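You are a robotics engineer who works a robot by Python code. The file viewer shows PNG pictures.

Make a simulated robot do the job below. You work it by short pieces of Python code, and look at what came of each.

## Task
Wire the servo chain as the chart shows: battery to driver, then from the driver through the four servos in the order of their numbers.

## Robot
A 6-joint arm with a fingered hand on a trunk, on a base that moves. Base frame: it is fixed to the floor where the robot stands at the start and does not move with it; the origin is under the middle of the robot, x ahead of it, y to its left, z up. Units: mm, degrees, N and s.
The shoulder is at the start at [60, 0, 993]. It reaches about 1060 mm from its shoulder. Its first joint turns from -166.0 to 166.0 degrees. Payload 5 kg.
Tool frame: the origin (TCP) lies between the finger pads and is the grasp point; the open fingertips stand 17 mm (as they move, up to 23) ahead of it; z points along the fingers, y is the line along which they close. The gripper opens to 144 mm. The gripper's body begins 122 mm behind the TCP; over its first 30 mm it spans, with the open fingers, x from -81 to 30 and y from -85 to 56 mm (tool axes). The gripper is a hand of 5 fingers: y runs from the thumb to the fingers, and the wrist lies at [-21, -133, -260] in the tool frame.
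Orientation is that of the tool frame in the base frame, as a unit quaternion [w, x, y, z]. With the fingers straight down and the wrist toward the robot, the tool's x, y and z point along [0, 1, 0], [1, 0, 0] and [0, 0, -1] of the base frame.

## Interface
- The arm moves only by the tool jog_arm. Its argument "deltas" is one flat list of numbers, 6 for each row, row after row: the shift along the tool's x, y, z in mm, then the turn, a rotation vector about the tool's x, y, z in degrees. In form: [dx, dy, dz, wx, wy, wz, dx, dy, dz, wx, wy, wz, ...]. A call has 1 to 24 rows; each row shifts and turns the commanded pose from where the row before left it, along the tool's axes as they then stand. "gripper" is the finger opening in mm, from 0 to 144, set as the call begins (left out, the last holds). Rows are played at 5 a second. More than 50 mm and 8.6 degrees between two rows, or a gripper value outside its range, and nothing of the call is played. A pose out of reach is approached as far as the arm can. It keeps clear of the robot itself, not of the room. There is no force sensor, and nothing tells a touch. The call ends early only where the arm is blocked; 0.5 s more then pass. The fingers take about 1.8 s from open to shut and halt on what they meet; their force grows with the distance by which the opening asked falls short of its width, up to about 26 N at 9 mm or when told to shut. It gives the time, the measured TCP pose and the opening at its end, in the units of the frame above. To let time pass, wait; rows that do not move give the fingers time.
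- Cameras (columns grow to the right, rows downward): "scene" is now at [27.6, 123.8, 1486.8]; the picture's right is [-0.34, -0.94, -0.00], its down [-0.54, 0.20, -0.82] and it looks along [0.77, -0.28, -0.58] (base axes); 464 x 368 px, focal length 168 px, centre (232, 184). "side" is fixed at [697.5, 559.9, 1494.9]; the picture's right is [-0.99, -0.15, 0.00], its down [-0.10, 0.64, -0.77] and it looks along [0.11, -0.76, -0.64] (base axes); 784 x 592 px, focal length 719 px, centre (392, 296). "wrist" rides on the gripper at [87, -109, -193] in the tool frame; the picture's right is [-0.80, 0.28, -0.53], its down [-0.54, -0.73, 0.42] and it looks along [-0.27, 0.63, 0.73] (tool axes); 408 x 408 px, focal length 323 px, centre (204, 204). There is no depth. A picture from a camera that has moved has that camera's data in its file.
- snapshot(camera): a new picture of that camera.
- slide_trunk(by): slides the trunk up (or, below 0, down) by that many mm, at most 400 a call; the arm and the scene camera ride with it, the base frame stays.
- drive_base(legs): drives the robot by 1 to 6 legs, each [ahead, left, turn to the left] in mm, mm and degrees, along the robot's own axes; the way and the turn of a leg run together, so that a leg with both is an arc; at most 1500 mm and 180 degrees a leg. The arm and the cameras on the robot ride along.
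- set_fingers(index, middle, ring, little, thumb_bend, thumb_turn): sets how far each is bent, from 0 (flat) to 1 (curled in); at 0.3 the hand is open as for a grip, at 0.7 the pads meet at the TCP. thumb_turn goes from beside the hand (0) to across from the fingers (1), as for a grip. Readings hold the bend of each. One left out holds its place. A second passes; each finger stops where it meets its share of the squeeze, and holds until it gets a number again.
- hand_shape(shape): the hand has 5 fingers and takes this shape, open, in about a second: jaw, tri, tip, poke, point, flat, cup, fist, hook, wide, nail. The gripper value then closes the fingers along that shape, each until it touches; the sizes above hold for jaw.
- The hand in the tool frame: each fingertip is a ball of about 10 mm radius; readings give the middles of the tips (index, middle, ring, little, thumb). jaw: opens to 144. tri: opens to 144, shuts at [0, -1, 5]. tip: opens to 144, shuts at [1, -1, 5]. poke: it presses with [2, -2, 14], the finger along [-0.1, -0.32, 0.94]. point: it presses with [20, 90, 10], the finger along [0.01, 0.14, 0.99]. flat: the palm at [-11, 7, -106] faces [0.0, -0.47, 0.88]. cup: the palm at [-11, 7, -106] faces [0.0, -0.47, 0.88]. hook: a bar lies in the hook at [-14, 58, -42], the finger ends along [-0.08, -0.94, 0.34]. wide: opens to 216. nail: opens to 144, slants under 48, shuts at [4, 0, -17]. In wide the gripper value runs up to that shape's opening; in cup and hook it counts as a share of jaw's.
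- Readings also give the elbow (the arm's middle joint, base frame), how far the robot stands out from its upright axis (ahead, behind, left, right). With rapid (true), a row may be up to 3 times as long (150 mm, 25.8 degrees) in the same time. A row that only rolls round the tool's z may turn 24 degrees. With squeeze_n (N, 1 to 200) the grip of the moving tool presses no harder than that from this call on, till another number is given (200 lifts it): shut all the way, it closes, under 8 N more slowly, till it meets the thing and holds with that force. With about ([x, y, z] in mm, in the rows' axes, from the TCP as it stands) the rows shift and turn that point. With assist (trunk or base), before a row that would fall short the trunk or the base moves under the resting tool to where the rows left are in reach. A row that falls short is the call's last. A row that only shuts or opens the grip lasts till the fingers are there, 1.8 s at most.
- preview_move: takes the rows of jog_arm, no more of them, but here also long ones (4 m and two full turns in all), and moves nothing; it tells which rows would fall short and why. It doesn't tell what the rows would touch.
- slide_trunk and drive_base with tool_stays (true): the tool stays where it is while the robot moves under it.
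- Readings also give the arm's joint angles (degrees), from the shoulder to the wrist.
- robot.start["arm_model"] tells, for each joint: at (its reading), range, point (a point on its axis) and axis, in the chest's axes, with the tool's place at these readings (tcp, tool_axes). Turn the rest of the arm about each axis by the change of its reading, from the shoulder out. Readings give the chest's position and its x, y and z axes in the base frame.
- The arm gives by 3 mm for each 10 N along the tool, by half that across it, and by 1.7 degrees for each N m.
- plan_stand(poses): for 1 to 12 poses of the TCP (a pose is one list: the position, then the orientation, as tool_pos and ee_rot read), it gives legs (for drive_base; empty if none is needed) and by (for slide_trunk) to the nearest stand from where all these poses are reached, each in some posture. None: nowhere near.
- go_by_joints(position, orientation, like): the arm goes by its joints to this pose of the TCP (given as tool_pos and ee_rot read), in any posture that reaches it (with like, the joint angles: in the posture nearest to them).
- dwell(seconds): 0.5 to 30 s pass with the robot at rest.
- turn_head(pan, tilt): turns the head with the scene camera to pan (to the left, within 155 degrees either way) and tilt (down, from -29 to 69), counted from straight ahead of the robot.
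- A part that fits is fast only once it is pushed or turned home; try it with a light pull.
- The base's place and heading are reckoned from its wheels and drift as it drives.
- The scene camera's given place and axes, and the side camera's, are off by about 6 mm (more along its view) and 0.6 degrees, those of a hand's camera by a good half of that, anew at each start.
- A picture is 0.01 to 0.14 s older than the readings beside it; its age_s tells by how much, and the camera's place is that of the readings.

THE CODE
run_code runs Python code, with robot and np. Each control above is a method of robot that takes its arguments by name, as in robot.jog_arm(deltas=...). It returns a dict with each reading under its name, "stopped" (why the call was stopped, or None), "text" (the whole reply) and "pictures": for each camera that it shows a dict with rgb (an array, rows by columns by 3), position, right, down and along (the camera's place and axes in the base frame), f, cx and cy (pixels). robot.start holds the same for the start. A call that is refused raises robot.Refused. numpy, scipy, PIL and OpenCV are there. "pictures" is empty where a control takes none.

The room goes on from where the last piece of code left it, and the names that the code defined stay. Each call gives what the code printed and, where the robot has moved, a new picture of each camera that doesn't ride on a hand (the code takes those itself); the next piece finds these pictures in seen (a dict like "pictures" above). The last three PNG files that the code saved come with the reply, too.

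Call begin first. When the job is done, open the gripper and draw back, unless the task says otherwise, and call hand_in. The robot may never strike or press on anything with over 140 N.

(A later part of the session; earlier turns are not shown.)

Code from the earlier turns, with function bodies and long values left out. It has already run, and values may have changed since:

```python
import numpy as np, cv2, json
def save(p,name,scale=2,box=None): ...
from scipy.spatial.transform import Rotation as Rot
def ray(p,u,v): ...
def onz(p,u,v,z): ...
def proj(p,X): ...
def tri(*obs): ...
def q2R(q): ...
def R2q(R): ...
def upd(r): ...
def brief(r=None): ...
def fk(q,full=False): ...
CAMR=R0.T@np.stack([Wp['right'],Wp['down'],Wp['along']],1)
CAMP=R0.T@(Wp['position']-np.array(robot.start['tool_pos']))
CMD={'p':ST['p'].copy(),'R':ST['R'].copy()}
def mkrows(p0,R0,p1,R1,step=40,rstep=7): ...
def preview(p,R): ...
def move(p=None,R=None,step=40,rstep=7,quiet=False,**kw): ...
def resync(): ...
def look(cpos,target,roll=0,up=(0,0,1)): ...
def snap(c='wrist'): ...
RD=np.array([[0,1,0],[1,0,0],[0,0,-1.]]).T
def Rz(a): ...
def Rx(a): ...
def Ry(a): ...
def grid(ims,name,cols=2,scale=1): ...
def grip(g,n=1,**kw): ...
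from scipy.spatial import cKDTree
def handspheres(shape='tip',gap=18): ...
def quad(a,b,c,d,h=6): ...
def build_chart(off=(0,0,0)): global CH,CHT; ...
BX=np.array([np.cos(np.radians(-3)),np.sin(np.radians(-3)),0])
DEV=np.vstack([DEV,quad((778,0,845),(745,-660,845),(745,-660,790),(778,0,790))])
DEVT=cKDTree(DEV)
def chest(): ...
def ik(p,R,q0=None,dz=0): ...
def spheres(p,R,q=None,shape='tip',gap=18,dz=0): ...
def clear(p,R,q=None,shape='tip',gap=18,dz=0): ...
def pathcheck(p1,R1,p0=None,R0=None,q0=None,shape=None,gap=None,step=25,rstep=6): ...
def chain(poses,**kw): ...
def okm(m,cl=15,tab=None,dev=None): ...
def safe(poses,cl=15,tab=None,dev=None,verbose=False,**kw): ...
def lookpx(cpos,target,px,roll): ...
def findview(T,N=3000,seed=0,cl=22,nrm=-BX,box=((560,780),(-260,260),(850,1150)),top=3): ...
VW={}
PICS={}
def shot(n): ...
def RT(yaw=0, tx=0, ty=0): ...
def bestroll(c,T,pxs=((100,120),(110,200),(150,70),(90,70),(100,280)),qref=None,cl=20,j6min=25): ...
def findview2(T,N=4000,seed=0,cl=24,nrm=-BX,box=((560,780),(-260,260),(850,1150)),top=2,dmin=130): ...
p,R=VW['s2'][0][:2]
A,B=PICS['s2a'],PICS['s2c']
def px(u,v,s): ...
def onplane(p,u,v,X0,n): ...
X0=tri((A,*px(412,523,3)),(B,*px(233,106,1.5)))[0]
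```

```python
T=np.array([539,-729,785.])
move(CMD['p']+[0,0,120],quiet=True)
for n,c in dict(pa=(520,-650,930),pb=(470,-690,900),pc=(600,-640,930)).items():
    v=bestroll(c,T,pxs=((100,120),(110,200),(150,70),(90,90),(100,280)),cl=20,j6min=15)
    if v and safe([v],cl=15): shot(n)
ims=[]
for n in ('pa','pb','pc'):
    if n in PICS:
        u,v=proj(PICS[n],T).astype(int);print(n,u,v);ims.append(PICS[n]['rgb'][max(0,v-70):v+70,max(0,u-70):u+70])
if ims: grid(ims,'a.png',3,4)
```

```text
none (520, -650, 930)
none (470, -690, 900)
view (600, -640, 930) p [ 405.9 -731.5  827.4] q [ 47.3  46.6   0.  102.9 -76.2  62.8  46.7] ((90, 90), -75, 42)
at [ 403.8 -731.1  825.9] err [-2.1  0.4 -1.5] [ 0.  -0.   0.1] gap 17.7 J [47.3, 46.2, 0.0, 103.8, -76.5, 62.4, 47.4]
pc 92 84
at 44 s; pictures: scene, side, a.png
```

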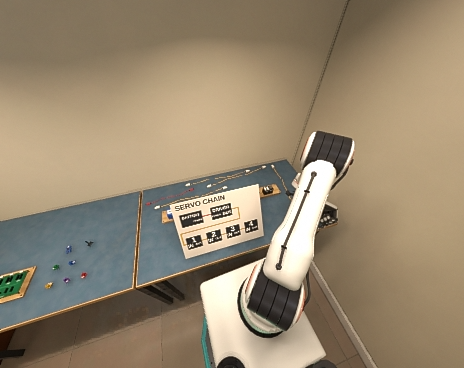

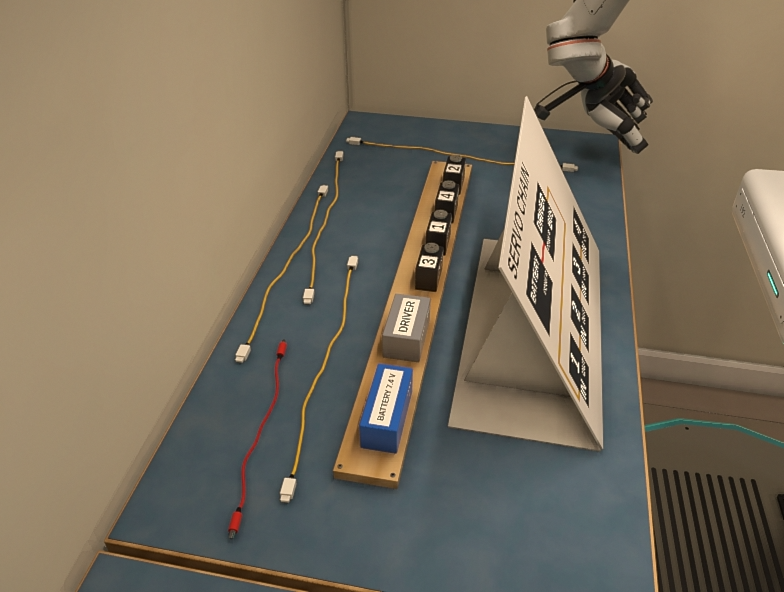

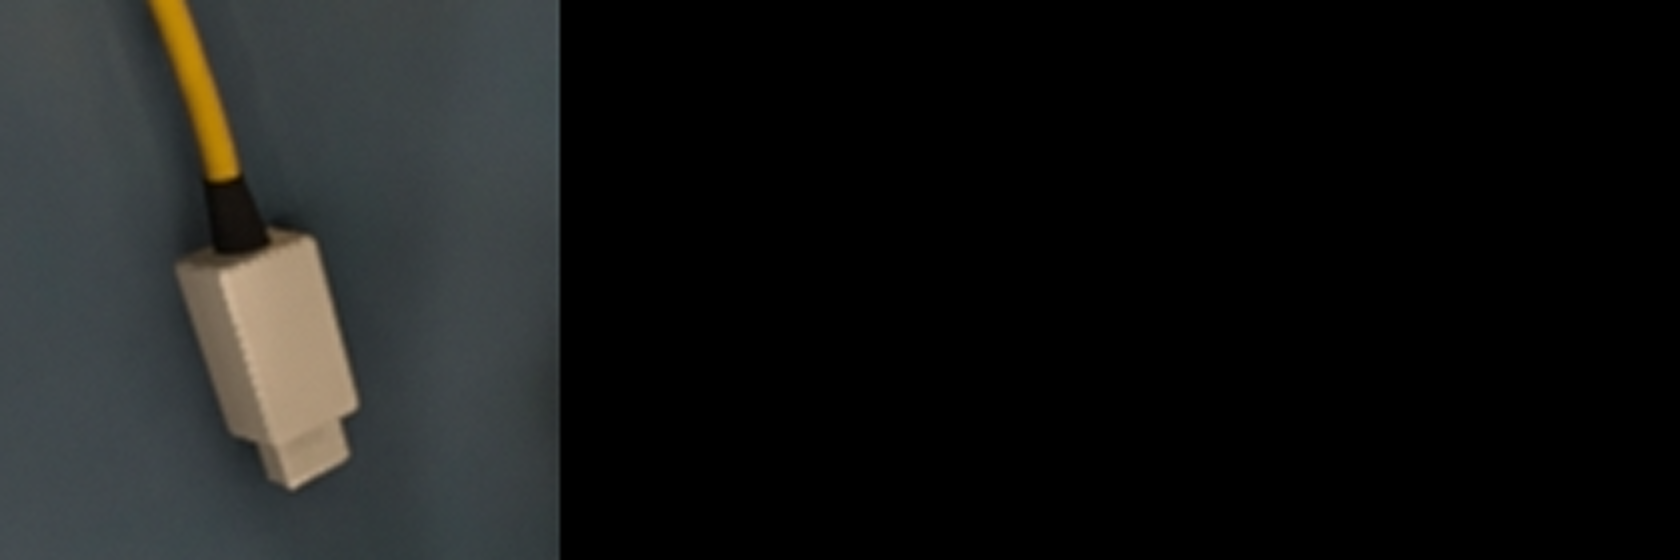

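```python
RI=Rz(-93)@RD
views={'pd':([520,-745,830],Rz(-75)@RD),'pe':([500,-760,815],Rz(-100)@RD@Rx(-10)),'pf':([560,-760,820],Rz(-45)@RD@Ry(-10))}
for n,(p,R) in views.items():
    if safe([(np.array(p,float)+[0,0,40],R),(np.array(p,float),R)],cl=15): shot(n)
ims=[]
for n in ('pd','pe','pf'):
    if n in PICS:
        u,v=proj(PICS[n],T).astype(int);print(n,u,v);ims.append(PICS[n]['rgb'][max(0,v-60):v+60,max(0,u-60):u+60])
if ims: grid(ims,'a.png',3,4)
```

```text
at [ 517.8 -745.4  830. ] err [-2.2 -0.4  0. ] [ 0.3 -0.3 -0.1] gap 17.7 J [54.9, 33.1, 0.0, 123.0, -138.3, 18.7, 146.4]
at [ 497.9 -758.2  814.8] err [-2.1  1.8 -0.2] [-0.   0.  -0.3] gap 17.7 J [46.7, 39.4, 0.0, 121.7, -119.9, 44.4, 143.8]
{'chart': 109, 'dev': 175, 'table': 44, 'wall': 391, 'rwall': 48, 'jump': 7, 'err': np.float64(1.6), 'j6': 9} [  54.4   32.1    0.   117.5 -164.     9.1  145.9]
{'chart': 112, 'dev': 172, 'table': 50, 'wall': 398, 'rwall': 48, 'jump': 3, 'err': np.float64(5.4), 'j6': 11} [  53.8   37.6    0.   115.8 -164.    13.3  144.4]
NOT MOVED
pd 143 282
pe 122 308
at 49 s; pictures: scene, side, a.png
```

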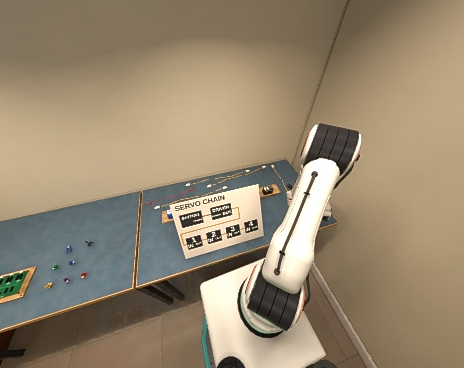

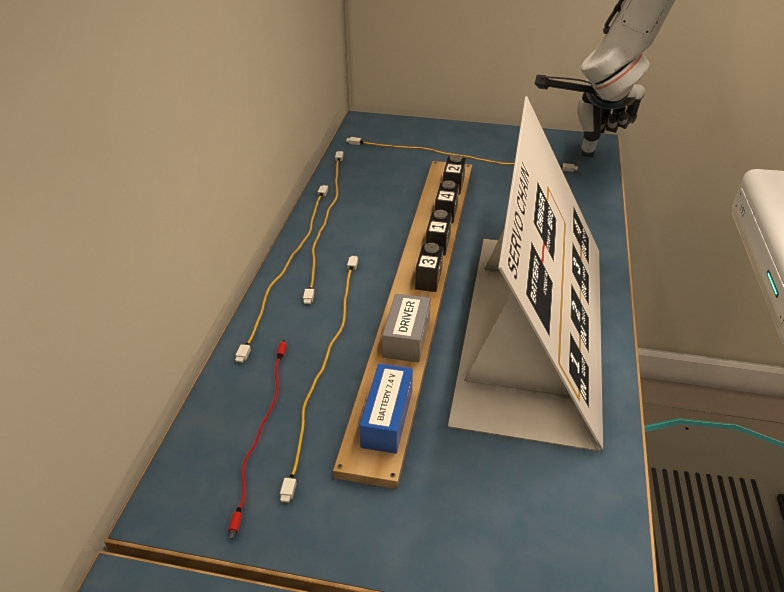

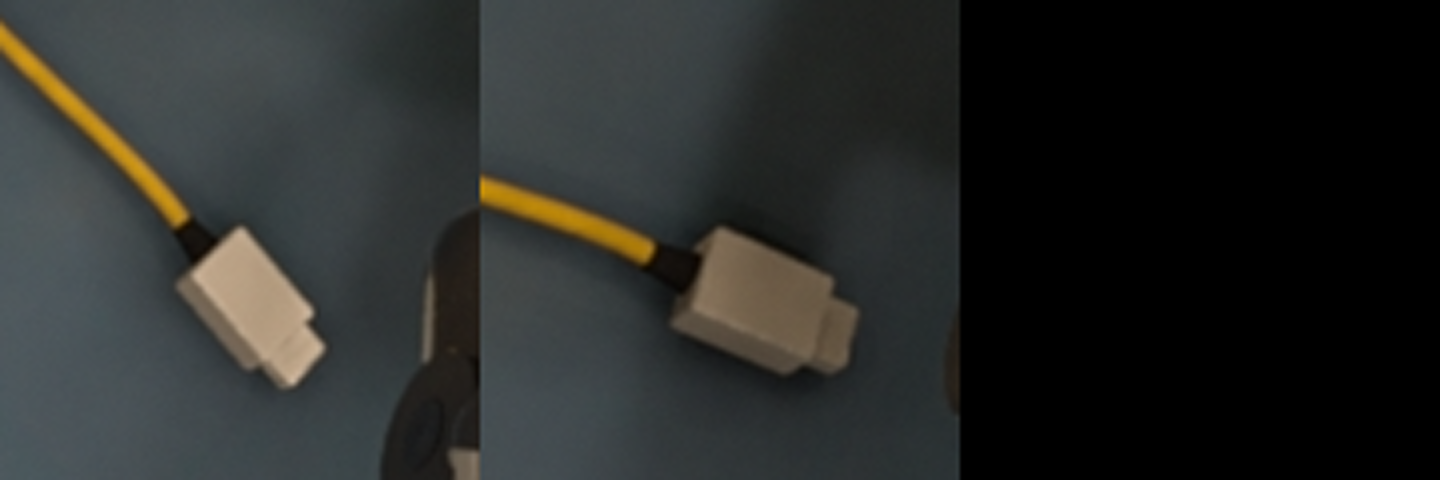

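```python
from scipy.ndimage import map_coordinates, gaussian_filter
HE=np.zeros(6)   # hand-eye correction: shift (tool axes, mm), rotation (camera axes, deg)
def rv(v): return Rot.from_rotvec(np.radians(v)).as_matrix()
def cam(P,he=None,dp=None):
    he=HE if he is None else he
    C=np.stack([P['right'],P['down'],P['along']],1);u,_,vt=np.linalg.svd(C);C=u@vt
    o=np.array(P['position'],float)
    if P['rgb'].shape[1]==408:
        Rt=C@CAMR.T;t=o-Rt@CAMP
        if dp is not None: t=t+dp[:3];D=rv(dp[3:]);Rt=D@Rt;C=D@C
        o=t+Rt@(CAMP+he[:3]);C=C@rv(he[3:])
    elif dp is not None: o=o+dp[:3];C=rv(dp[3:])@C
    return o,C,P['f'],P['cx'],P['cy']
def cproj(c,X):
    Y=(np.asarray(X,float)-c[0])@c[1];return Y[...,:2]/Y[...,2:]*c[2]+[c[3],c[4]]
def cray(c,u,v):
    d=c[1]@[(u-c[3])/c[2],(v-c[4])/c[2],1];return c[0],d/np.linalg.norm(d)
def conz(c,u,v,z):
    o,d=cray(c,u,v);return o+d*(z-o[2])/d[2]
def boxedges(lo,hi):
    E=[];b=np.array([lo,hi],float)
    for ax in range(3):
        a1,a2=[k for k in range(3) if k!=ax]
        for i in (0,1):
            for j in (0,1):
                A=np.zeros(3);A[a1]=b[i,a1];A[a2]=b[j,a2];B=A.copy();A[ax]=b[0,ax];B[ax]=b[1,ax];E.append((A,B))
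    return E
def hidden(X,o,boxes=(),sph=None,eps=.25):
    d=o-X;h=np.zeros(len(X),bool)
    for lo,hi in boxes:
        with np.errstate(divide='ignore',invalid='ignore'):
            t1=(np.array(lo)+eps-X)/d;t2=(np.array(hi)-eps-X)/d
        a=np.minimum(t1,t2).max(1);b=np.maximum(t1,t2).min(1);h|=(a<b)&(b>0)&(a<1)
    if sph is not None:
        L=np.linalg.norm(d,axis=1,keepdims=True);dn=d/L
        for s_ in sph:
            w_=s_[:3]-X;t=np.clip((w_*dn).sum(1),0,L[:,0]);h|=np.linalg.norm(w_-dn*t[:,None],axis=1)<s_[3]
    return h
def findedge(P,uv,n,rad):
    if 'F' not in P: P['F']=P['rgb'].astype(np.float32)
    ts=np.arange(-rad-1,rad+1.01,.25);tan=np.c_[-n[:,1],n[:,0]]
    prof=0
    for s_ in (-1,0,1):
        pts=uv[:,None]+n[:,None]*ts[None,:,None]+s_*tan[:,None]-.5
        prof=prof+cv2.remap(P['F'],pts[...,0].astype(np.float32),pts[...,1].astype(np.float32),cv2.INTER_CUBIC,borderMode=cv2.BORDER_REPLICATE)/3
    g=np.linalg.norm(prof[:,4:]-prof[:,:-4],axis=2);tt=ts[2:-2]
    g=gaussian_filter(g,(0,1.2))
    pk=np.zeros_like(g);pk[:,1:-1]=g[:,1:-1]*((g[:,1:-1]>=g[:,:-2])&(g[:,1:-1]>=g[:,2:]))
    k=np.argmax(pk*np.exp(-(tt/(rad*.9))**2),1);k=np.clip(k,1,len(tt)-2);i=np.arange(len(k))
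    a,b,c=g[i,k-1],g[i,k],g[i,k+1];off=np.clip(.5*(a-c)/np.minimum(a-2*b+c,-1e-6),-1,1)*.25
    return uv+n*(tt[k]+off)[:,None],pk[i,k]
HMASK=np.zeros((408,408),np.uint8)
cv2.fillPoly(HMASK,[np.array([(816,280),(680,218),(600,232),(500,310),(400,490),(372,555),(350,690),(390,740),(540,785),(700,675),(765,620),(816,700)])//2],1)
def match(P,c,E,To,boxes=(),rad=2,sph=None,mask=None,gmin=8,sp=2.):
    # E: edges in object frame, To=(R,t); returns (edge idx, fraction, target uv, normal, weight)
    R,t=To;ol=R.T@(c[0]-t);out=[]
    for k,(A,B) in enumerate(E):
        if ((np.array([A,B])@R.T+t-c[0])@c[1][:,2]).min()<20: continue
        ab=cproj(c,np.array([A,B])@R.T+t);L=np.linalg.norm(ab[1]-ab[0])
        if L<4: continue
        fr=np.linspace(1.8/L,1-1.8/L,min(40,max(2,int(L/sp))));X=A+(B-A)*fr[:,None];Xw=X@R.T+t
        uv=cproj(c,Xw);h,w_=P['rgb'].shape[:2]
        ok=(uv[:,0]>3)&(uv[:,1]>3)&(uv[:,0]<w_-3)&(uv[:,1]<h-3)&~hidden(X,ol,boxes)
        if sph is not None: ok&=~hidden(Xw,c[0],(),sph)
        if mask is not None: ok&=mask[np.clip(uv[:,1].astype(int),0,h-1),np.clip(uv[:,0].astype(int),0,w_-1)]==0
        if not ok.any(): continue
        d=(ab[1]-ab[0])/L;n=np.tile([-d[1],d[0]],(ok.sum(),1))
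        out.append(np.c_[np.full(ok.sum(),k),fr[ok],uv[ok],n])
    if not out: return np.zeros((0,7))
    M=np.vstack(out);tg,g=findedge(P,M[:,2:4],M[:,4:6],rad);M[:,2:4]=tg
    return np.c_[M,np.minimum(1,g/30)][g>gmin]
def eres(c,E,To,M):
    if len(M)==0: return np.zeros(0)
    E=np.asarray(E);k=M[:,0].astype(int);X=E[k,0]+(E[k,1]-E[k,0])*M[:,1:2]
    return ((cproj(c,X@To[0].T+To[1])-M[:,2:4])*M[:,4:6]).sum(1)*M[:,6]
def draw(P,c,items,box=None,sc=6,M=None):
    h,w_=P['rgb'].shape[:2];box=box or (0,0,w_,h)
    A=np.array([[sc,0,(.5-box[0])*sc-.5],[0,sc,(.5-box[1])*sc-.5]],float)
    im=cv2.warpAffine(P['rgb'],A,(int((box[2]-box[0])*sc),int((box[3]-box[1])*sc)),flags=cv2.INTER_CUBIC)
    for E,To,boxes,col in items:
        ol=To[0].T@(c[0]-To[1])
        for a,b in E:
            X=a+(b-a)*np.linspace(0,1,max(6,int(np.linalg.norm(b-a)*1.2)))[:,None];X=X[~hidden(X,ol,boxes)]
            X=X@To[0].T+To[1];X=X[(X-c[0])@c[1][:,2]>20]
            for u,v in (cproj(c,X)-box[:2])*sc:
                if 0<=u<im.shape[1]-1 and 0<=v<im.shape[0]-1: im[int(v):int(v)+2,int(u):int(u)+2]=col
    return im
def around(c,X,r=35):
    u,v=np.round(cproj(c,X)).astype(int);return (u-r,v-r,u+r,v+r)
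# plug frame: origin at the shoulder (front of body), x toward nose
def plugmodel(d):
    L,W,H,l,w_,h=d;bx=[((-L,-W/2,-H/2),(0,W/2,H/2)),((0,-w_/2,-h/2),(l,w_/2,h/2))]
    E=boxedges(*bx[0])+[e for e in boxedges(*bx[1]) if e[0][0]+e[1][0]>1e-6]
    return E,bx+[((-L-8,-3,-3),(-L,3,3))]
def pose6(x): return (Rz(x[3])@Ry(x[4])@Rx(x[5]),np.array(x[:3],float))
# rough start from clicked corners
def cl(n,u,v,r):
    u0,v0=proj(PICS[n],T).astype(int);return (PICS[n],u0-r+u/4,v0-r+v/4)
cs=[tri(cl('pc',*a,70),cl('pd',*b,60),cl('pe',*c_,60)) for a,b,c_ in [((221,271),(191,278),(207+5,307)),((315,237),(243,227),(243,228)),((359,406),(314,315),(354,281)),((276,445),(263,362),(331,358))]]
for x in cs: print(x)
```

```text
(array([ 544.5, -714.9,  792.7]), [3.0, 2.0, 1.0])
(array([ 543.3, -727.6,  794.3]), [2.7, 1.5, 1.2])
(array([ 521.4, -726.5,  791.4]), [3.0, 1.7, 1.3])
(array([ 523.7, -712.7,  792.4]), [2.9, 1.7, 1.2])
at 49 s; pictures: none, as the robot has not moved
```

```python
class Par:
    def __init__(s): s.v={};s.m={};s.s={}
    def add(s,n,v,sig,mean=None):
        s.v[n]=np.array(v,float);s.m[n]=np.array(v if mean is None else mean,float);s.s[n]=np.ones_like(s.v[n])*sig
PR=Par();PR.add('he',np.zeros(6),[3.5]*3+[.4]*3)
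OBJ={}   # name -> (list of param names, function(v)->(E,To,boxes))
def pcam(n,v=None):
    v=v or PR.v;return cam(PICS[n],v['he'],v.get('dp_'+n))
def bundle(obs,free,rads=(3,2,1.5),sig=.5,mask=True,verbose=True,extra=None,nit=3):
    # obs: list of (pic, obj)
    idx={};k=0
    for n in free: idx[n]=slice(k,k+len(PR.v[n]));k+=len(PR.v[n])
    for rad in rads:
        Ms=[]
        for pn,on in obs:
            E,To,bx=OBJ[on][1](PR.v);P=PICS[pn]
            Ms.append(match(P,pcam(pn),E,To,bx,rad,sph=P.get('sph'),mask=P.get('mask',HMASK if (mask and P['rgb'].shape[1]==408) else None)) if rad else np.zeros((0,7)))
        for it in range(nit):
            Hs=np.zeros((k,k));g=np.zeros(k);rs=[]
            blocks=[(lambda pn=pn,on=on,M=M:(lambda m:eres(pcam(pn),m[0],m[1],M)/sig)(OBJ[on][1](PR.v)),['he','dp_'+pn]+OBJ[on][0],True) for (pn,on),M in zip(obs,Ms) if len(M)]
            for f,deps,rob in blocks+list(extra or []):
                r=f();rs.append(r);w_=1/(1+(r*sig/.35)**2) if rob else np.ones(len(r));J=[];cols=[]
                for n in deps:
                    if n not in idx: continue
                    for j in range(len(PR.v[n])):
                        PR.v[n][j]+=.01;J.append((f()-r)/.01);PR.v[n][j]-=.01;cols.append(idx[n].start+j)
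                if not cols: continue
                J=np.array(J).T;Hs[np.ix_(cols,cols)]+=J.T@(J*w_[:,None]);g[cols]+=J.T@(w_*r)
            for n in free:
                s_=idx[n];Hs[s_,s_]+=np.diag(1/PR.s[n]**2);g[s_]+=(PR.v[n]-PR.m[n])/PR.s[n]**2
            dx=-np.linalg.solve(Hs,g)
            for n in free: PR.v[n]+=dx[idx[n]]
    cov=np.sqrt(np.diag(np.linalg.inv(Hs)));SD={n:cov[idx[n]] for n in free}
    if verbose:
        a=np.concatenate(rs)*sig;print('n',len(a),'med|r| %.2f'%np.median(np.abs(a)))
        for n in free:
            if verbose>1 or not n.startswith('dp_'): print(n,np.round(PR.v[n],2).tolist(),'+-',np.round(SD[n],2).tolist())
    return SD
def clicks(pn,on,pairs,sig=1.):
    X=np.array([p for p,u in pairs],float);U=np.array([u for p,u in pairs],float)
    def f():
        To=OBJ[on][1](PR.v)[1];return ((cproj(pcam(pn),X@To[0].T+To[1])-U)/sig).ravel()
    return (f,['he','dp_'+pn]+OBJ[on][0],False)
DPS=[.5,.5,.5,.15,.15,.15]
def adddp(*ns):
    for n in ns:
        if 'dp_'+n not in PR.v: PR.add('dp_'+n,np.zeros(6),DPS)
    return ['dp_'+n for n in ns]
def show(pn,ons,r=35,sc=6,X=None):
    c=pcam(pn);items=[OBJ[o][1](PR.v)+((0,255,0),) for o in ons]
    return draw(PICS[pn],c,items,None if r is None else around(c,items[0][1][1] if X is None else X,r),sc)
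PR.add('plugd',[22,14,9,7,10,5],3)
PR.add('y4B',[522.5,-720,788,178,0,0],[10,10,10,10,.5,.5])
def mkplug(n):
    def f(v):
        E,bx=plugmodel(v['plugd']);return E,pose6(v[n]),bx
    OBJ[n]=([n,'plugd'],f)
mkplug('y4B')
ex=[]
for pn,r_,pts in [('pc',70,[(221,271),(315,237),(359,406),(276,445)]),('pd',60,[(191,278),(243,227),(314,315),(263,362)]),('pe',60,[(212,307),(243,228),(354,281),(331,358)])]:
    ex.append(clicks(pn,'y4B',zip([(-22,-7,4.5),(-22,7,4.5),(0,7,4.5),(0,-7,4.5)],[cl(pn,*a,r_)[1:] for a in pts]).__iter__().__class__ and list(zip([(-22,-7,4.5),(-22,7,4.5),(0,7,4.5),(0,-7,4.5)],[cl(pn,*a,r_)[1:] for a in pts]))))
dps=adddp('pc','pd','pe')
bundle([],['he','y4B']+dps,rads=(0,),extra=ex)
bundle([(n,'y4B') for n in ('pc','pd','pe')],['he','y4B','plugd']+dps,rads=(3,2,2,1.5),verbose=2)
grid([show(n,['y4B'],40,6) for n in ('pc','pd','pe')],'a.png',3)
```

```text
n 24 med|r| 0.10
he [3.15, -2.06, 2.81, 0.37, 0.17, -0.46] +- [1.8, 2.05, 1.37, 0.34, 0.35, 0.36]
y4B [522.24, -720.79, 779.9, 173.62, 0.04, 0.01] +- [1.58, 1.71, 2.11, 0.9, 0.49, 0.49]
n 317 med|r| 0.08
he [0.79, -2.31, 3.27, 0.64, 0.05, -0.39] +- [1.99, 1.87, 1.43, 0.28, 0.27, 0.32]
y4B [522.07, -720.12, 782.74, 173.94, -0.24, 0.13] +- [1.3, 1.51, 3.15, 0.37, 0.41, 0.44]
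plugd [21.86, 14.18, 8.64, 7.02, 10.43, 3.94] +- [0.44, 0.28, 0.25, 0.18, 0.23, 0.25]
dp_pc [0.06, 0.63, 0.01, 0.02, -0.0, 0.12] +- [0.48, 0.46, 0.49, 0.15, 0.15, 0.14]
dp_pd [-0.09, -0.56, 0.18, -0.03, -0.02, -0.01] +- [0.47, 0.42, 0.48, 0.15, 0.15, 0.14]
dp_pe [0.03, -0.07, -0.17, 0.01, -0.0, 0.0] +- [0.48, 0.45, 0.48, 0.15, 0.15, 0.14]
at 49 s; pictures: a.png
```

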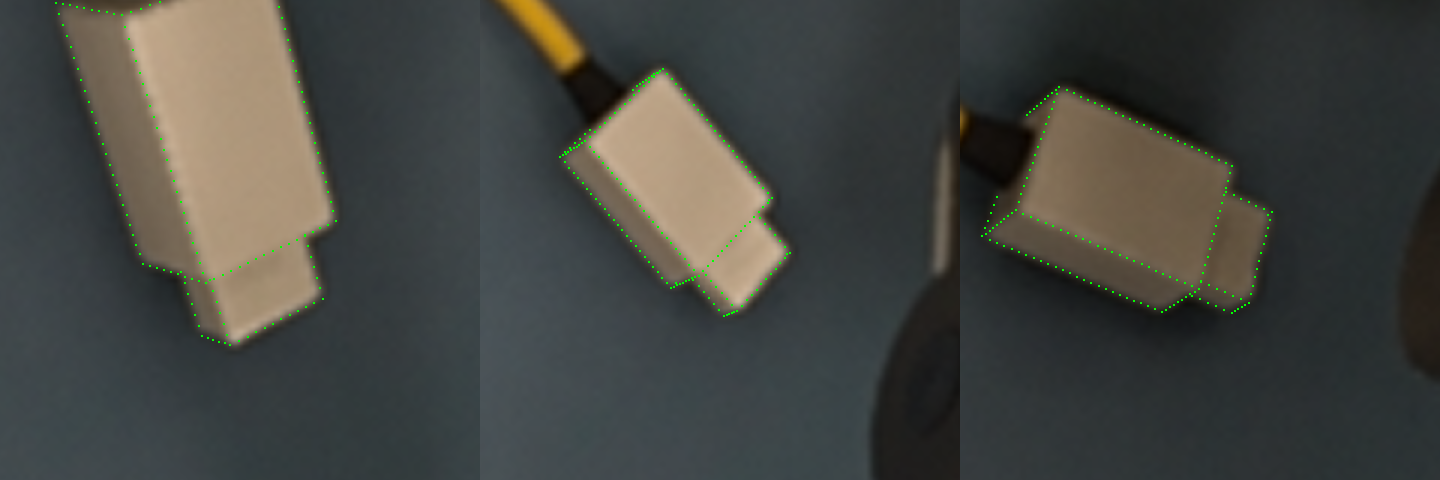

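```python
c=pcam('h2') if 'h2' in PICS else None
for n,pn,uv in [('s3','h2',(174/2,(1186-816)/2)),('s1','h2',(279/2,(1259-816)/2)),('s4','h2',(374/2,(1328-816)/2)),('s4','h3',((912-816)/2,(1196-816)/2)),('s2','h3',((1037-816)/2,(1255-816)/2)),('drv','h1',((1157-816)/2,452/2)),('bat','h1',((996-816)/2,339/2))]:
    print(n,conz(pcam(pn),*uv,838))
def fx(y): return 736+(y+602)*np.tan(np.radians(3))
def setdev():
    global DEV,DEVT
    DEV=np.vstack([quad((fx(5),5,845),(fx(-635),-635,845),(fx(-635)+40,-637,845),(fx(5)+50,3,845)),quad((fx(5),5,845),(fx(-635),-635,845),(fx(-635),-635,790),(fx(5),5,790))]);DEVT=cKDTree(DEV)
setdev()
TG=dict(bat=(fx(-85),-85,818),drv=(fx(-205),-205,818),s3=(fx(-325),-325,820),s1=(fx(-418),-418,820),s4=(fx(-510),-510,820))
for n,T_ in TG.items():
    print(n);VW[n]=findview2(T_,top=2,cl=20)
```

```text
s3 [ 771.1 -305.4  838. ]
s1 [ 767.  -399.9  838. ]
s4 [ 760.9 -495.   838. ]
s4 [ 760.1 -495.3  838. ]
s2 [ 754.4 -590.3  838. ]
drv [ 788.3 -176.5  838. ]
bat [793.4 -26.2 838. ]
bat
cam [629.3   7.5 869.9] dist 171 cos 0.81 px [168.  88.] p [ 775.2 -175.8  911.1] q [ -39.5   58.4    0.    94.2 -112.3   94.1   17.5]
cam [660.4  27.1 853.1] dist 156 cos 0.69 px [138.  85.] p [ 751.  -184.2  914.2] q [ -39.4   62.3    0.    87.9 -112.   107.8   22.5]
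drv
cam [ 698.1 -167.4  956.6] dist 155 cos 0.39 px [118.  85.] p [ 851.2 -307.8  840.8] q [-13.9  49.6   0.   94.9 -79.5  41.2 -10.2]
cam [ 697.7 -178.1  966.7] dist 162 cos 0.37 px [86. 79.] p [ 876.5 -283.6  850.5] q [-13.8  47.    0.   97.6 -84.1  32.   -8.4]
s3
cam [ 705.1 -266.9  940.5] dist 141 cos 0.34 px [106.  79.] p [ 821.8 -453.   849.3] q [ -2.9  50.4   0.   96.2 -90.2  47.5  -0.4]
cam [ 698.1 -287.4  956.6] dist 151 cos 0.36 px [92. 90.] p [ 845.  -433.2  839.4] q [ -0.2  46.9   0.   99.5 -87.   30.7  -1.3]
s1
cam [ 685.5 -357.5  943.9] dist 150 cos 0.42 px [117. 100.] p [ 818.3 -531.1  850.1] q [   6.6   47.6    0.   100.9 -101.2   36.7    6.6]
cam [ 586.2 -502.4 1029.3] dist 276 cos 0.56 px [123. 116.] p [ 637.6 -501.9  797.1] q [ 46.9  44.2   0.  110.4  50.4  42.9 -92.6]
s4
cam [ 693.7 -442.8  929.8] dist 137 cos 0.37 px [ 87. 108.] p [ 813.  -632.5  850.1] q [  15.9   50.6    0.    96.6 -109.6   35.3   14.8]
cam [ 563.4 -550.3 1015.6] dist 267 cos 0.66 px [107. 123.] p [ 640.3 -596.4  795.3] q [  53.2   44.4    0.   109.5   66.5   37.1 -109.6]
at 49 s; pictures: none, as the robot has not moved
```

```python
def plan(p,R,cl=15,tab=None,dev=None,tries=None):
    p=np.array(p,float);p0,R0=CMD['p'],CMD['R']
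    cands=[[(p,R)]]
    for up,fw in ((60,20),(120,40),(200,60),(280,40),(280,0),(330,-40)):
        a=p0+[fw if p0[0]<900 else -fw,0,0];b=p+[fw if p[0]<900 else -fw,0,0];zz=min(1180,max(p0[2],p[2])+up);a[2]=b[2]=zz
        cands+=[[(b,R),(p,R)],[(a,R0),(b,R),(p,R)]]
    for c_ in cands:
        p_=R_=q=None;good=True
        for i,(pp,RR) in enumerate(c_):
            m,q=pathcheck(pp,RR,p_,R_,q);p_,R_=pp,RR
            if not okm(m,cl,tab,dev): good=False;break
        if good: return c_
    print('no plan',m,q)
def goto(p,R,cl=15,tab=None,dev=None,**kw):
    c_=plan(p,R,cl,tab,dev)
    if not c_: return False
    for i,(pp,RR) in enumerate(c_):
        if not move(pp,RR,quiet=i<len(c_)-1,**kw): return False
    return True
done=[]
for n in ('s4','s1','s3','drv'):
    p,R=VW[n][0][:2]
    if not goto(p,R,cl=18): break
    shot(n+'a');done.append(n+'a')
grid([PICS[n]['rgb'][:300,:260] for n in done],'a.png',2,2.5)
```

```text
at [ 812.1 -632.7  850.4] err [-0.9 -0.2  0.3] [-0.2 -0.2 -0. ] gap 17.7 J [16.0, 50.2, 0.0, 97.2, -110.4, 35.4, 15.7]
at [ 817.2 -529.5  852.4] err [-1.1  1.6  2.3] [-0.1 -0.  -0.1] gap 17.7 J [6.5, 47.1, 0.0, 101.5, -101.3, 36.7, 6.8]
at [ 823.8 -452.3  850.7] err [2.  0.7 1.4] [-0.3 -0.3  0.1] gap 17.7 J [-3.0, 50.0, 0.0, 96.9, -91.1, 47.7, 0.5]
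at [ 850.3 -307.9  840. ] err [-0.9 -0.1 -0.8] [-0.1 -0.  -0.2] gap 17.7 J [-13.8, 49.3, 0.0, 95.5, -79.9, 41.1, -9.6]
at 63 s; pictures: scene, side, a.png
```

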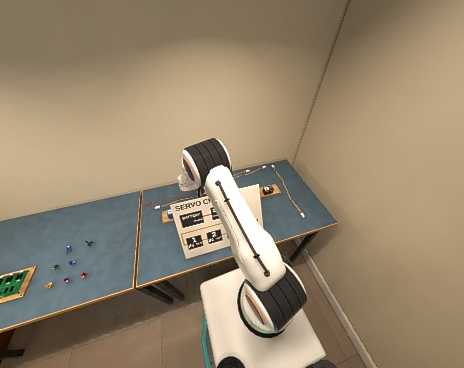

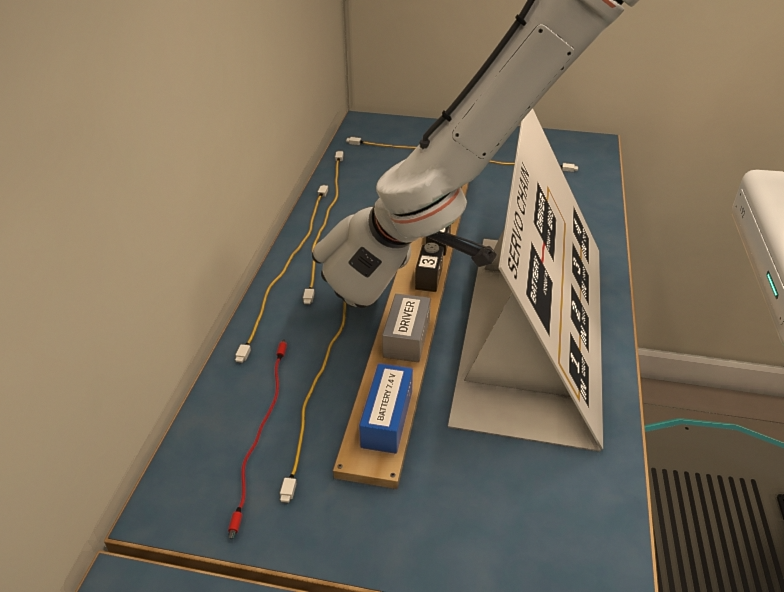

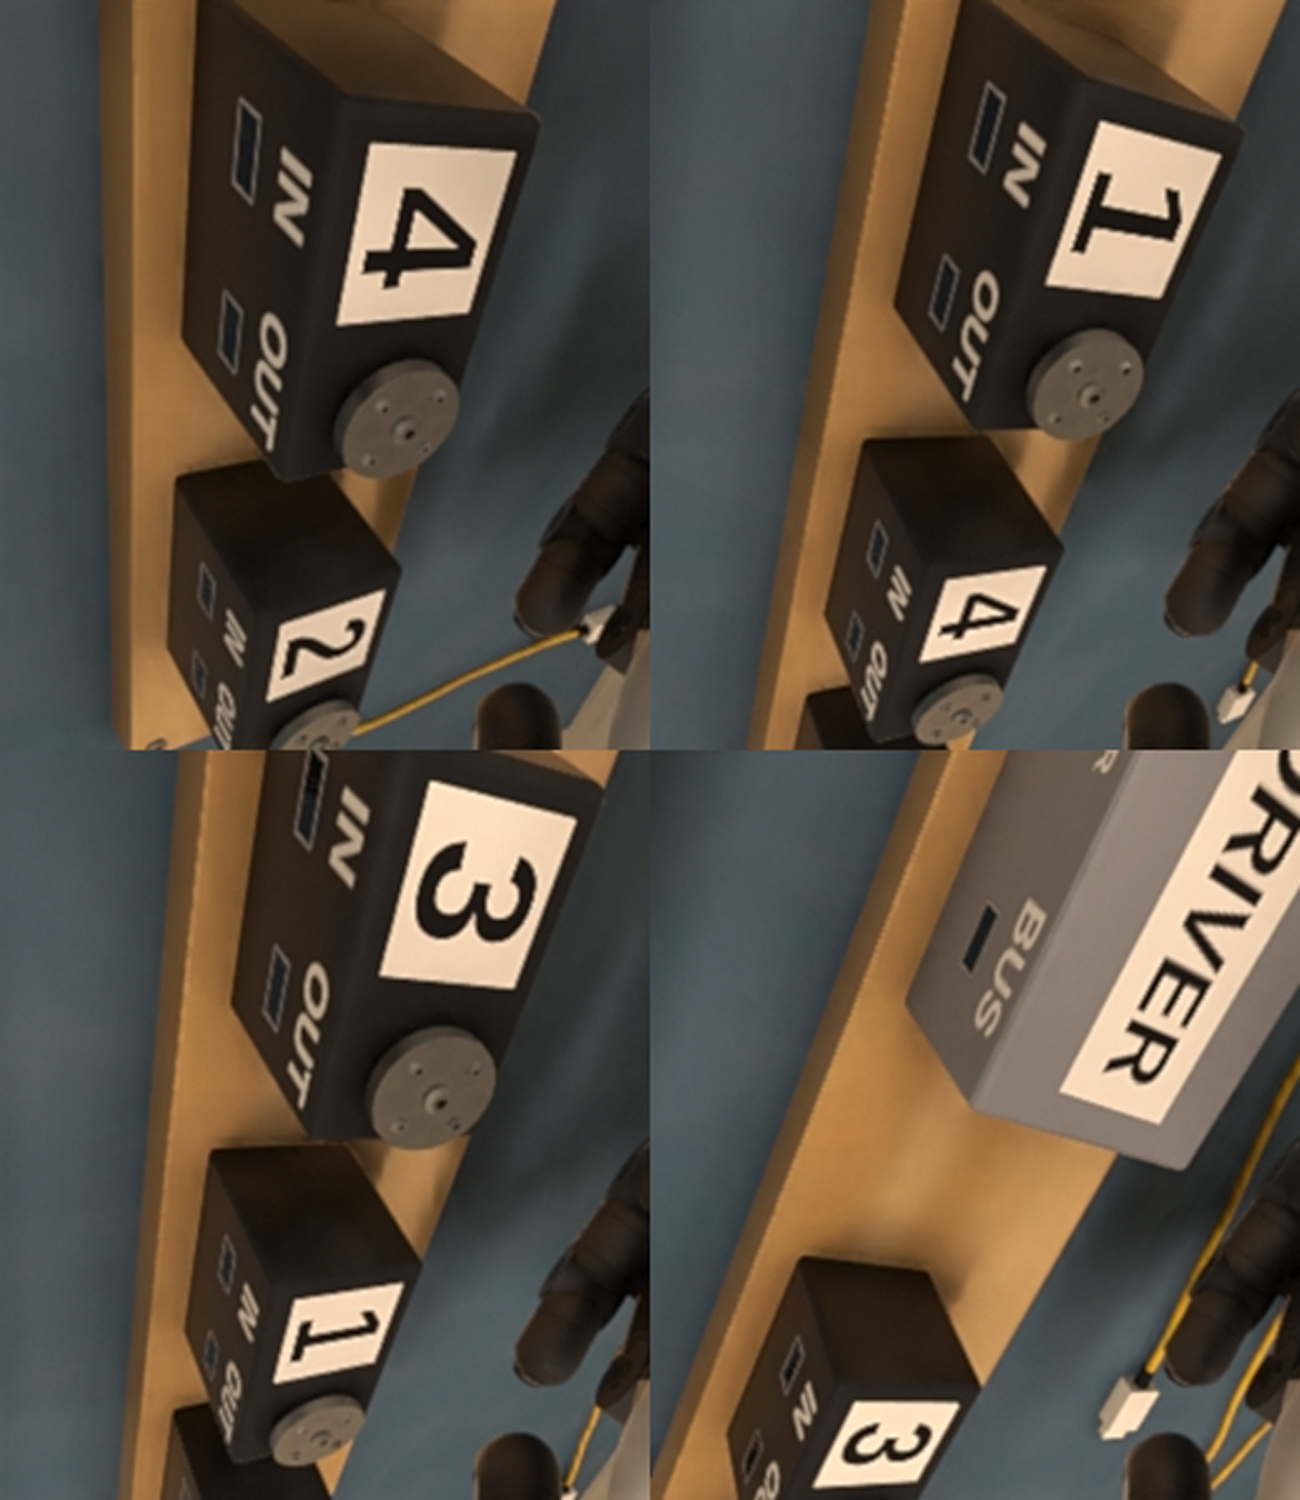

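```python
p,R=VW['drv'][0][:2]
done=[]
if goto(p+[5,55,10],R,cl=16): shot('drvb');done.append('drvb')
if goto(p+[8,170,5],R,cl=16): shot('batb');done.append('batb')
p,R=VW['bat'][0][:2]
if goto(p+[0,15,0],R,cl=18): shot('bata');done.append('bata')
p,R=VW['bat'][1][:2]
if goto(p+[0,0,0],R,cl=18): shot('batc');done.append('batc')
print(done)
grid([PICS[n]['rgb'][:300,:300] for n in done],'a.png',2,2.3)
```

```text
at [ 854.7 -252.   849.9] err [-1.5  0.8 -0.9] [-0.1 -0.1 -0.2] gap 17.7 J [-19.1, 50.3, 0.0, 91.4, -75.1, 46.0, -13.5]
at [ 858.  -138.9  846. ] err [-1.2 -1.1  0.2] [-0.2  0.  -0.1] gap 17.7 J [-28.8, 56.7, 0.0, 79.0, -69.0, 56.3, -18.9]
at [ 774.8 -159.3  913.2] err [-0.4  1.5  2.1] [-0.3 -0.2 -0.1] gap 17.7 J [-40.7, 59.1, 0.0, 92.4, -111.7, 95.5, 16.0]
at [ 750.7 -183.9  915.4] err [-0.3  0.3  1.2] [0.2 0.1 0. ] gap 17.7 J [-39.4, 61.7, 0.0, 88.9, -111.8, 107.3, 23.2]
['drvb', 'batb', 'bata', 'batc']
at 68 s; pictures: scene, side, a.png
```

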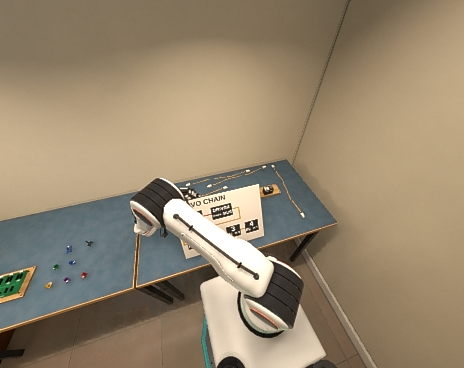

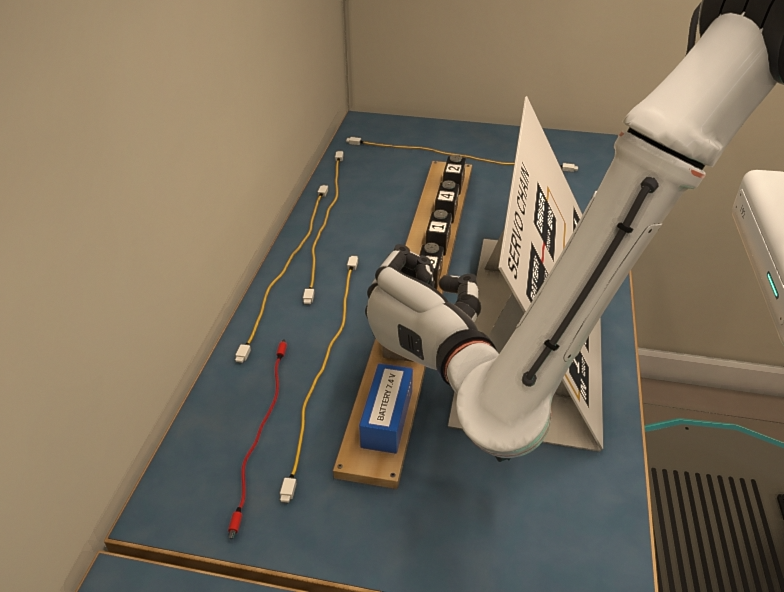

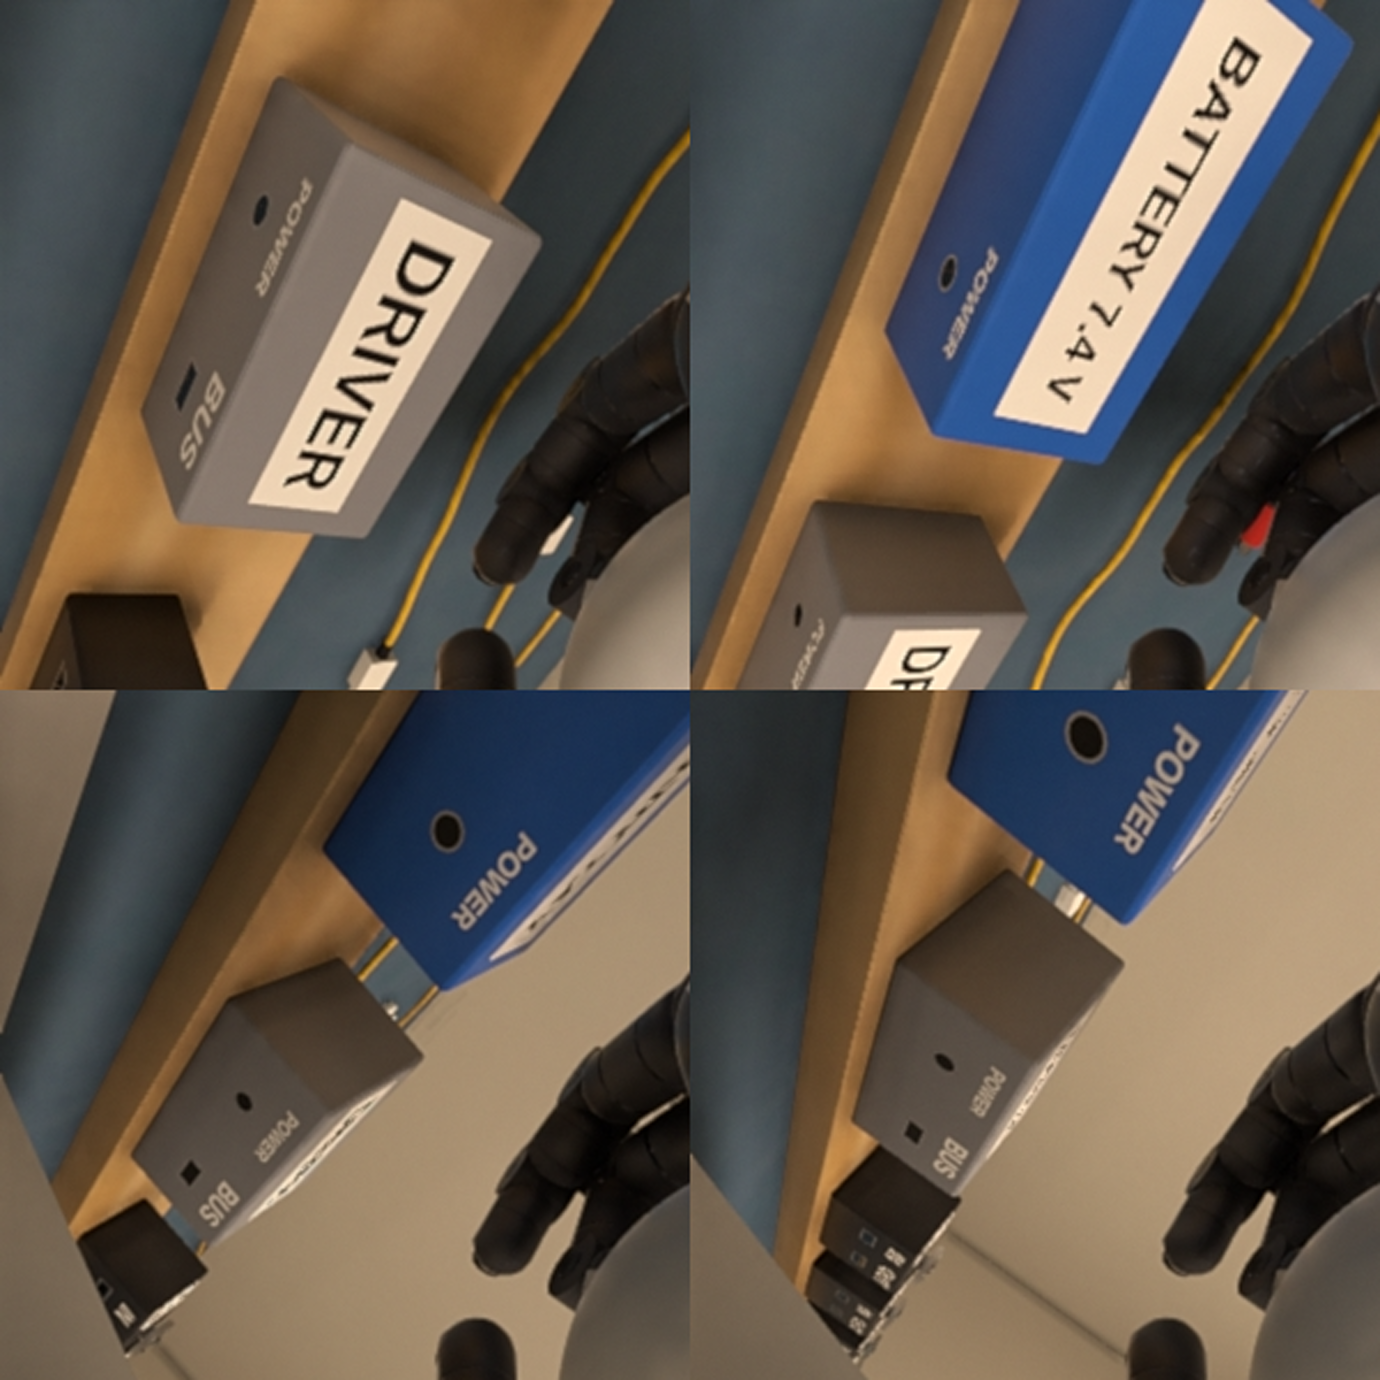

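```python
for y in (-70,-150,-200,-305,-335,-400,-430,-495,-590,-620):
    s_=''
    for lean in (0,10,20,-10):
        R=RI@Ry(-lean)
        p=np.array([fx(y)-36,y,822.]);q,e=ik(p,R,[0,40,0,100,-90,60,60]);m=clear(p,R,q,'tip',14)
        s_+=f" | lean {lean}: ch {m['chart']} dev {m['dev']}"+(f" q {np.round(q[3:])}" if lean==0 else '')
    print(y,s_)
print((RI@Ry(-10))[:,2])
```

```text
-70  | lean 0: ch 4 dev 23 q [ 89. -54.  81. 123.] | lean 10: ch 14 dev 20 | lean 20: ch 24 dev 12 | lean -10: ch -12 dev 24
-150  | lean 0: ch -6 dev 23 q [ 99. -56.  73. 125.] | lean 10: ch 16 dev 20 | lean 20: ch 23 dev 13 | lean -10: ch -37 dev 24
-200  | lean 0: ch -6 dev 23 q [104. -58.  68. 126.] | lean 10: ch 25 dev 20 | lean 20: ch 43 dev 12 | lean -10: ch -38 dev 24
-305  | lean 0: ch -6 dev 23 q [111. -64.  60. 127.] | lean 10: ch 25 dev 20 | lean 20: ch 40 dev 13 | lean -10: ch -36 dev 24
-335  | lean 0: ch -6 dev 23 q [112. -66.  58. 126.] | lean 10: ch 6 dev 20 | lean 20: ch 16 dev 13 | lean -10: ch -37 dev 24
-400  | lean 0: ch -6 dev 23 q [113. -70.  54. 126.] | lean 10: ch 14 dev 20 | lean 20: ch 24 dev 12 | lean -10: ch -37 dev 24
-430  | lean 0: ch -6 dev 23 q [114. -72.  52. 125.] | lean 10: ch 25 dev 20 | lean 20: ch 35 dev 12 | lean -10: ch -37 dev 24
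-495  | lean 0: ch -6 dev 23 q [113. -76.  49. 123.] | lean 10: ch 25 dev 20 | lean 20: ch 49 dev 12 | lean -10: ch -37 dev 24
-590  | lean 0: ch -3 dev 23 q [108. -79.  44. 117.] | lean 10: ch 32 dev 20 | lean 20: ch 56 dev 12 | lean -10: ch -22 dev 24
-620  | lean 0: ch 2 dev 23 q [106. -79.  43. 115.] | lean 10: ch 32 dev 20 | lean 20: ch 57 dev 12 | lean -10: ch -15 dev 24
[-0.2  0.  -1. ]
at 68 s; pictures: none, as the robot has not moved
```

```python
RL=RI@Ry(-15)
r=upd(robot.hand_shape(shape='nail')) if False else None
done=[]
for n,y in dict(i_bat=-75,i_drv=-210,i_s3=-335,i_s1=-430,i_s4=-520,i_s2=-620).items():
    if not goto([fx(y)-15,y,865],RL,cl=15): break
    shot(n);done.append(n)
grid([PICS[n] for n in done],'a.png',3,1.3)
```

```text
at [748.1 -74.5 865.2] err [-0.5  0.5  0.2] [-0.3 -0.3  0. ] gap 17.7 J [-29.5, 56.2, 0.0, 70.9, -56.4, 103.7, 93.7]
at [ 740.  -209.9  864.2] err [-1.5  0.1 -0.8] [ 0.2 -0.1  0.1] gap 17.7 J [-18.4, 47.5, 0.0, 87.5, -56.5, 89.2, 95.8]
at [ 735.6 -333.9  864.7] err [ 0.6  1.1 -0.3] [-0.1 -0.   0.1] gap 17.7 J [-7.0, 43.5, 0.0, 95.1, -60.2, 80.2, 94.5]
at [ 730.5 -430.9  866.9] err [ 0.5 -0.9  1.9] [ 0.1 -0.1  0.1] gap 17.7 J [2.8, 42.4, 0.0, 97.0, -63.2, 74.1, 91.7]
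at [ 723.3 -520.2  864.6] err [-2.  -0.2 -0.4] [ 0.1 -0.1  0.1] gap 17.7 J [11.9, 43.3, 0.0, 95.4, -65.9, 69.6, 87.8]
at [ 719.4 -620.4  865.7] err [-0.7 -0.4  0.7] [-0.1 -0.   0.2] gap 17.7 J [21.3, 46.1, 0.0, 90.0, -68.0, 65.9, 81.9]
at 78 s; pictures: scene, side, a.png
```

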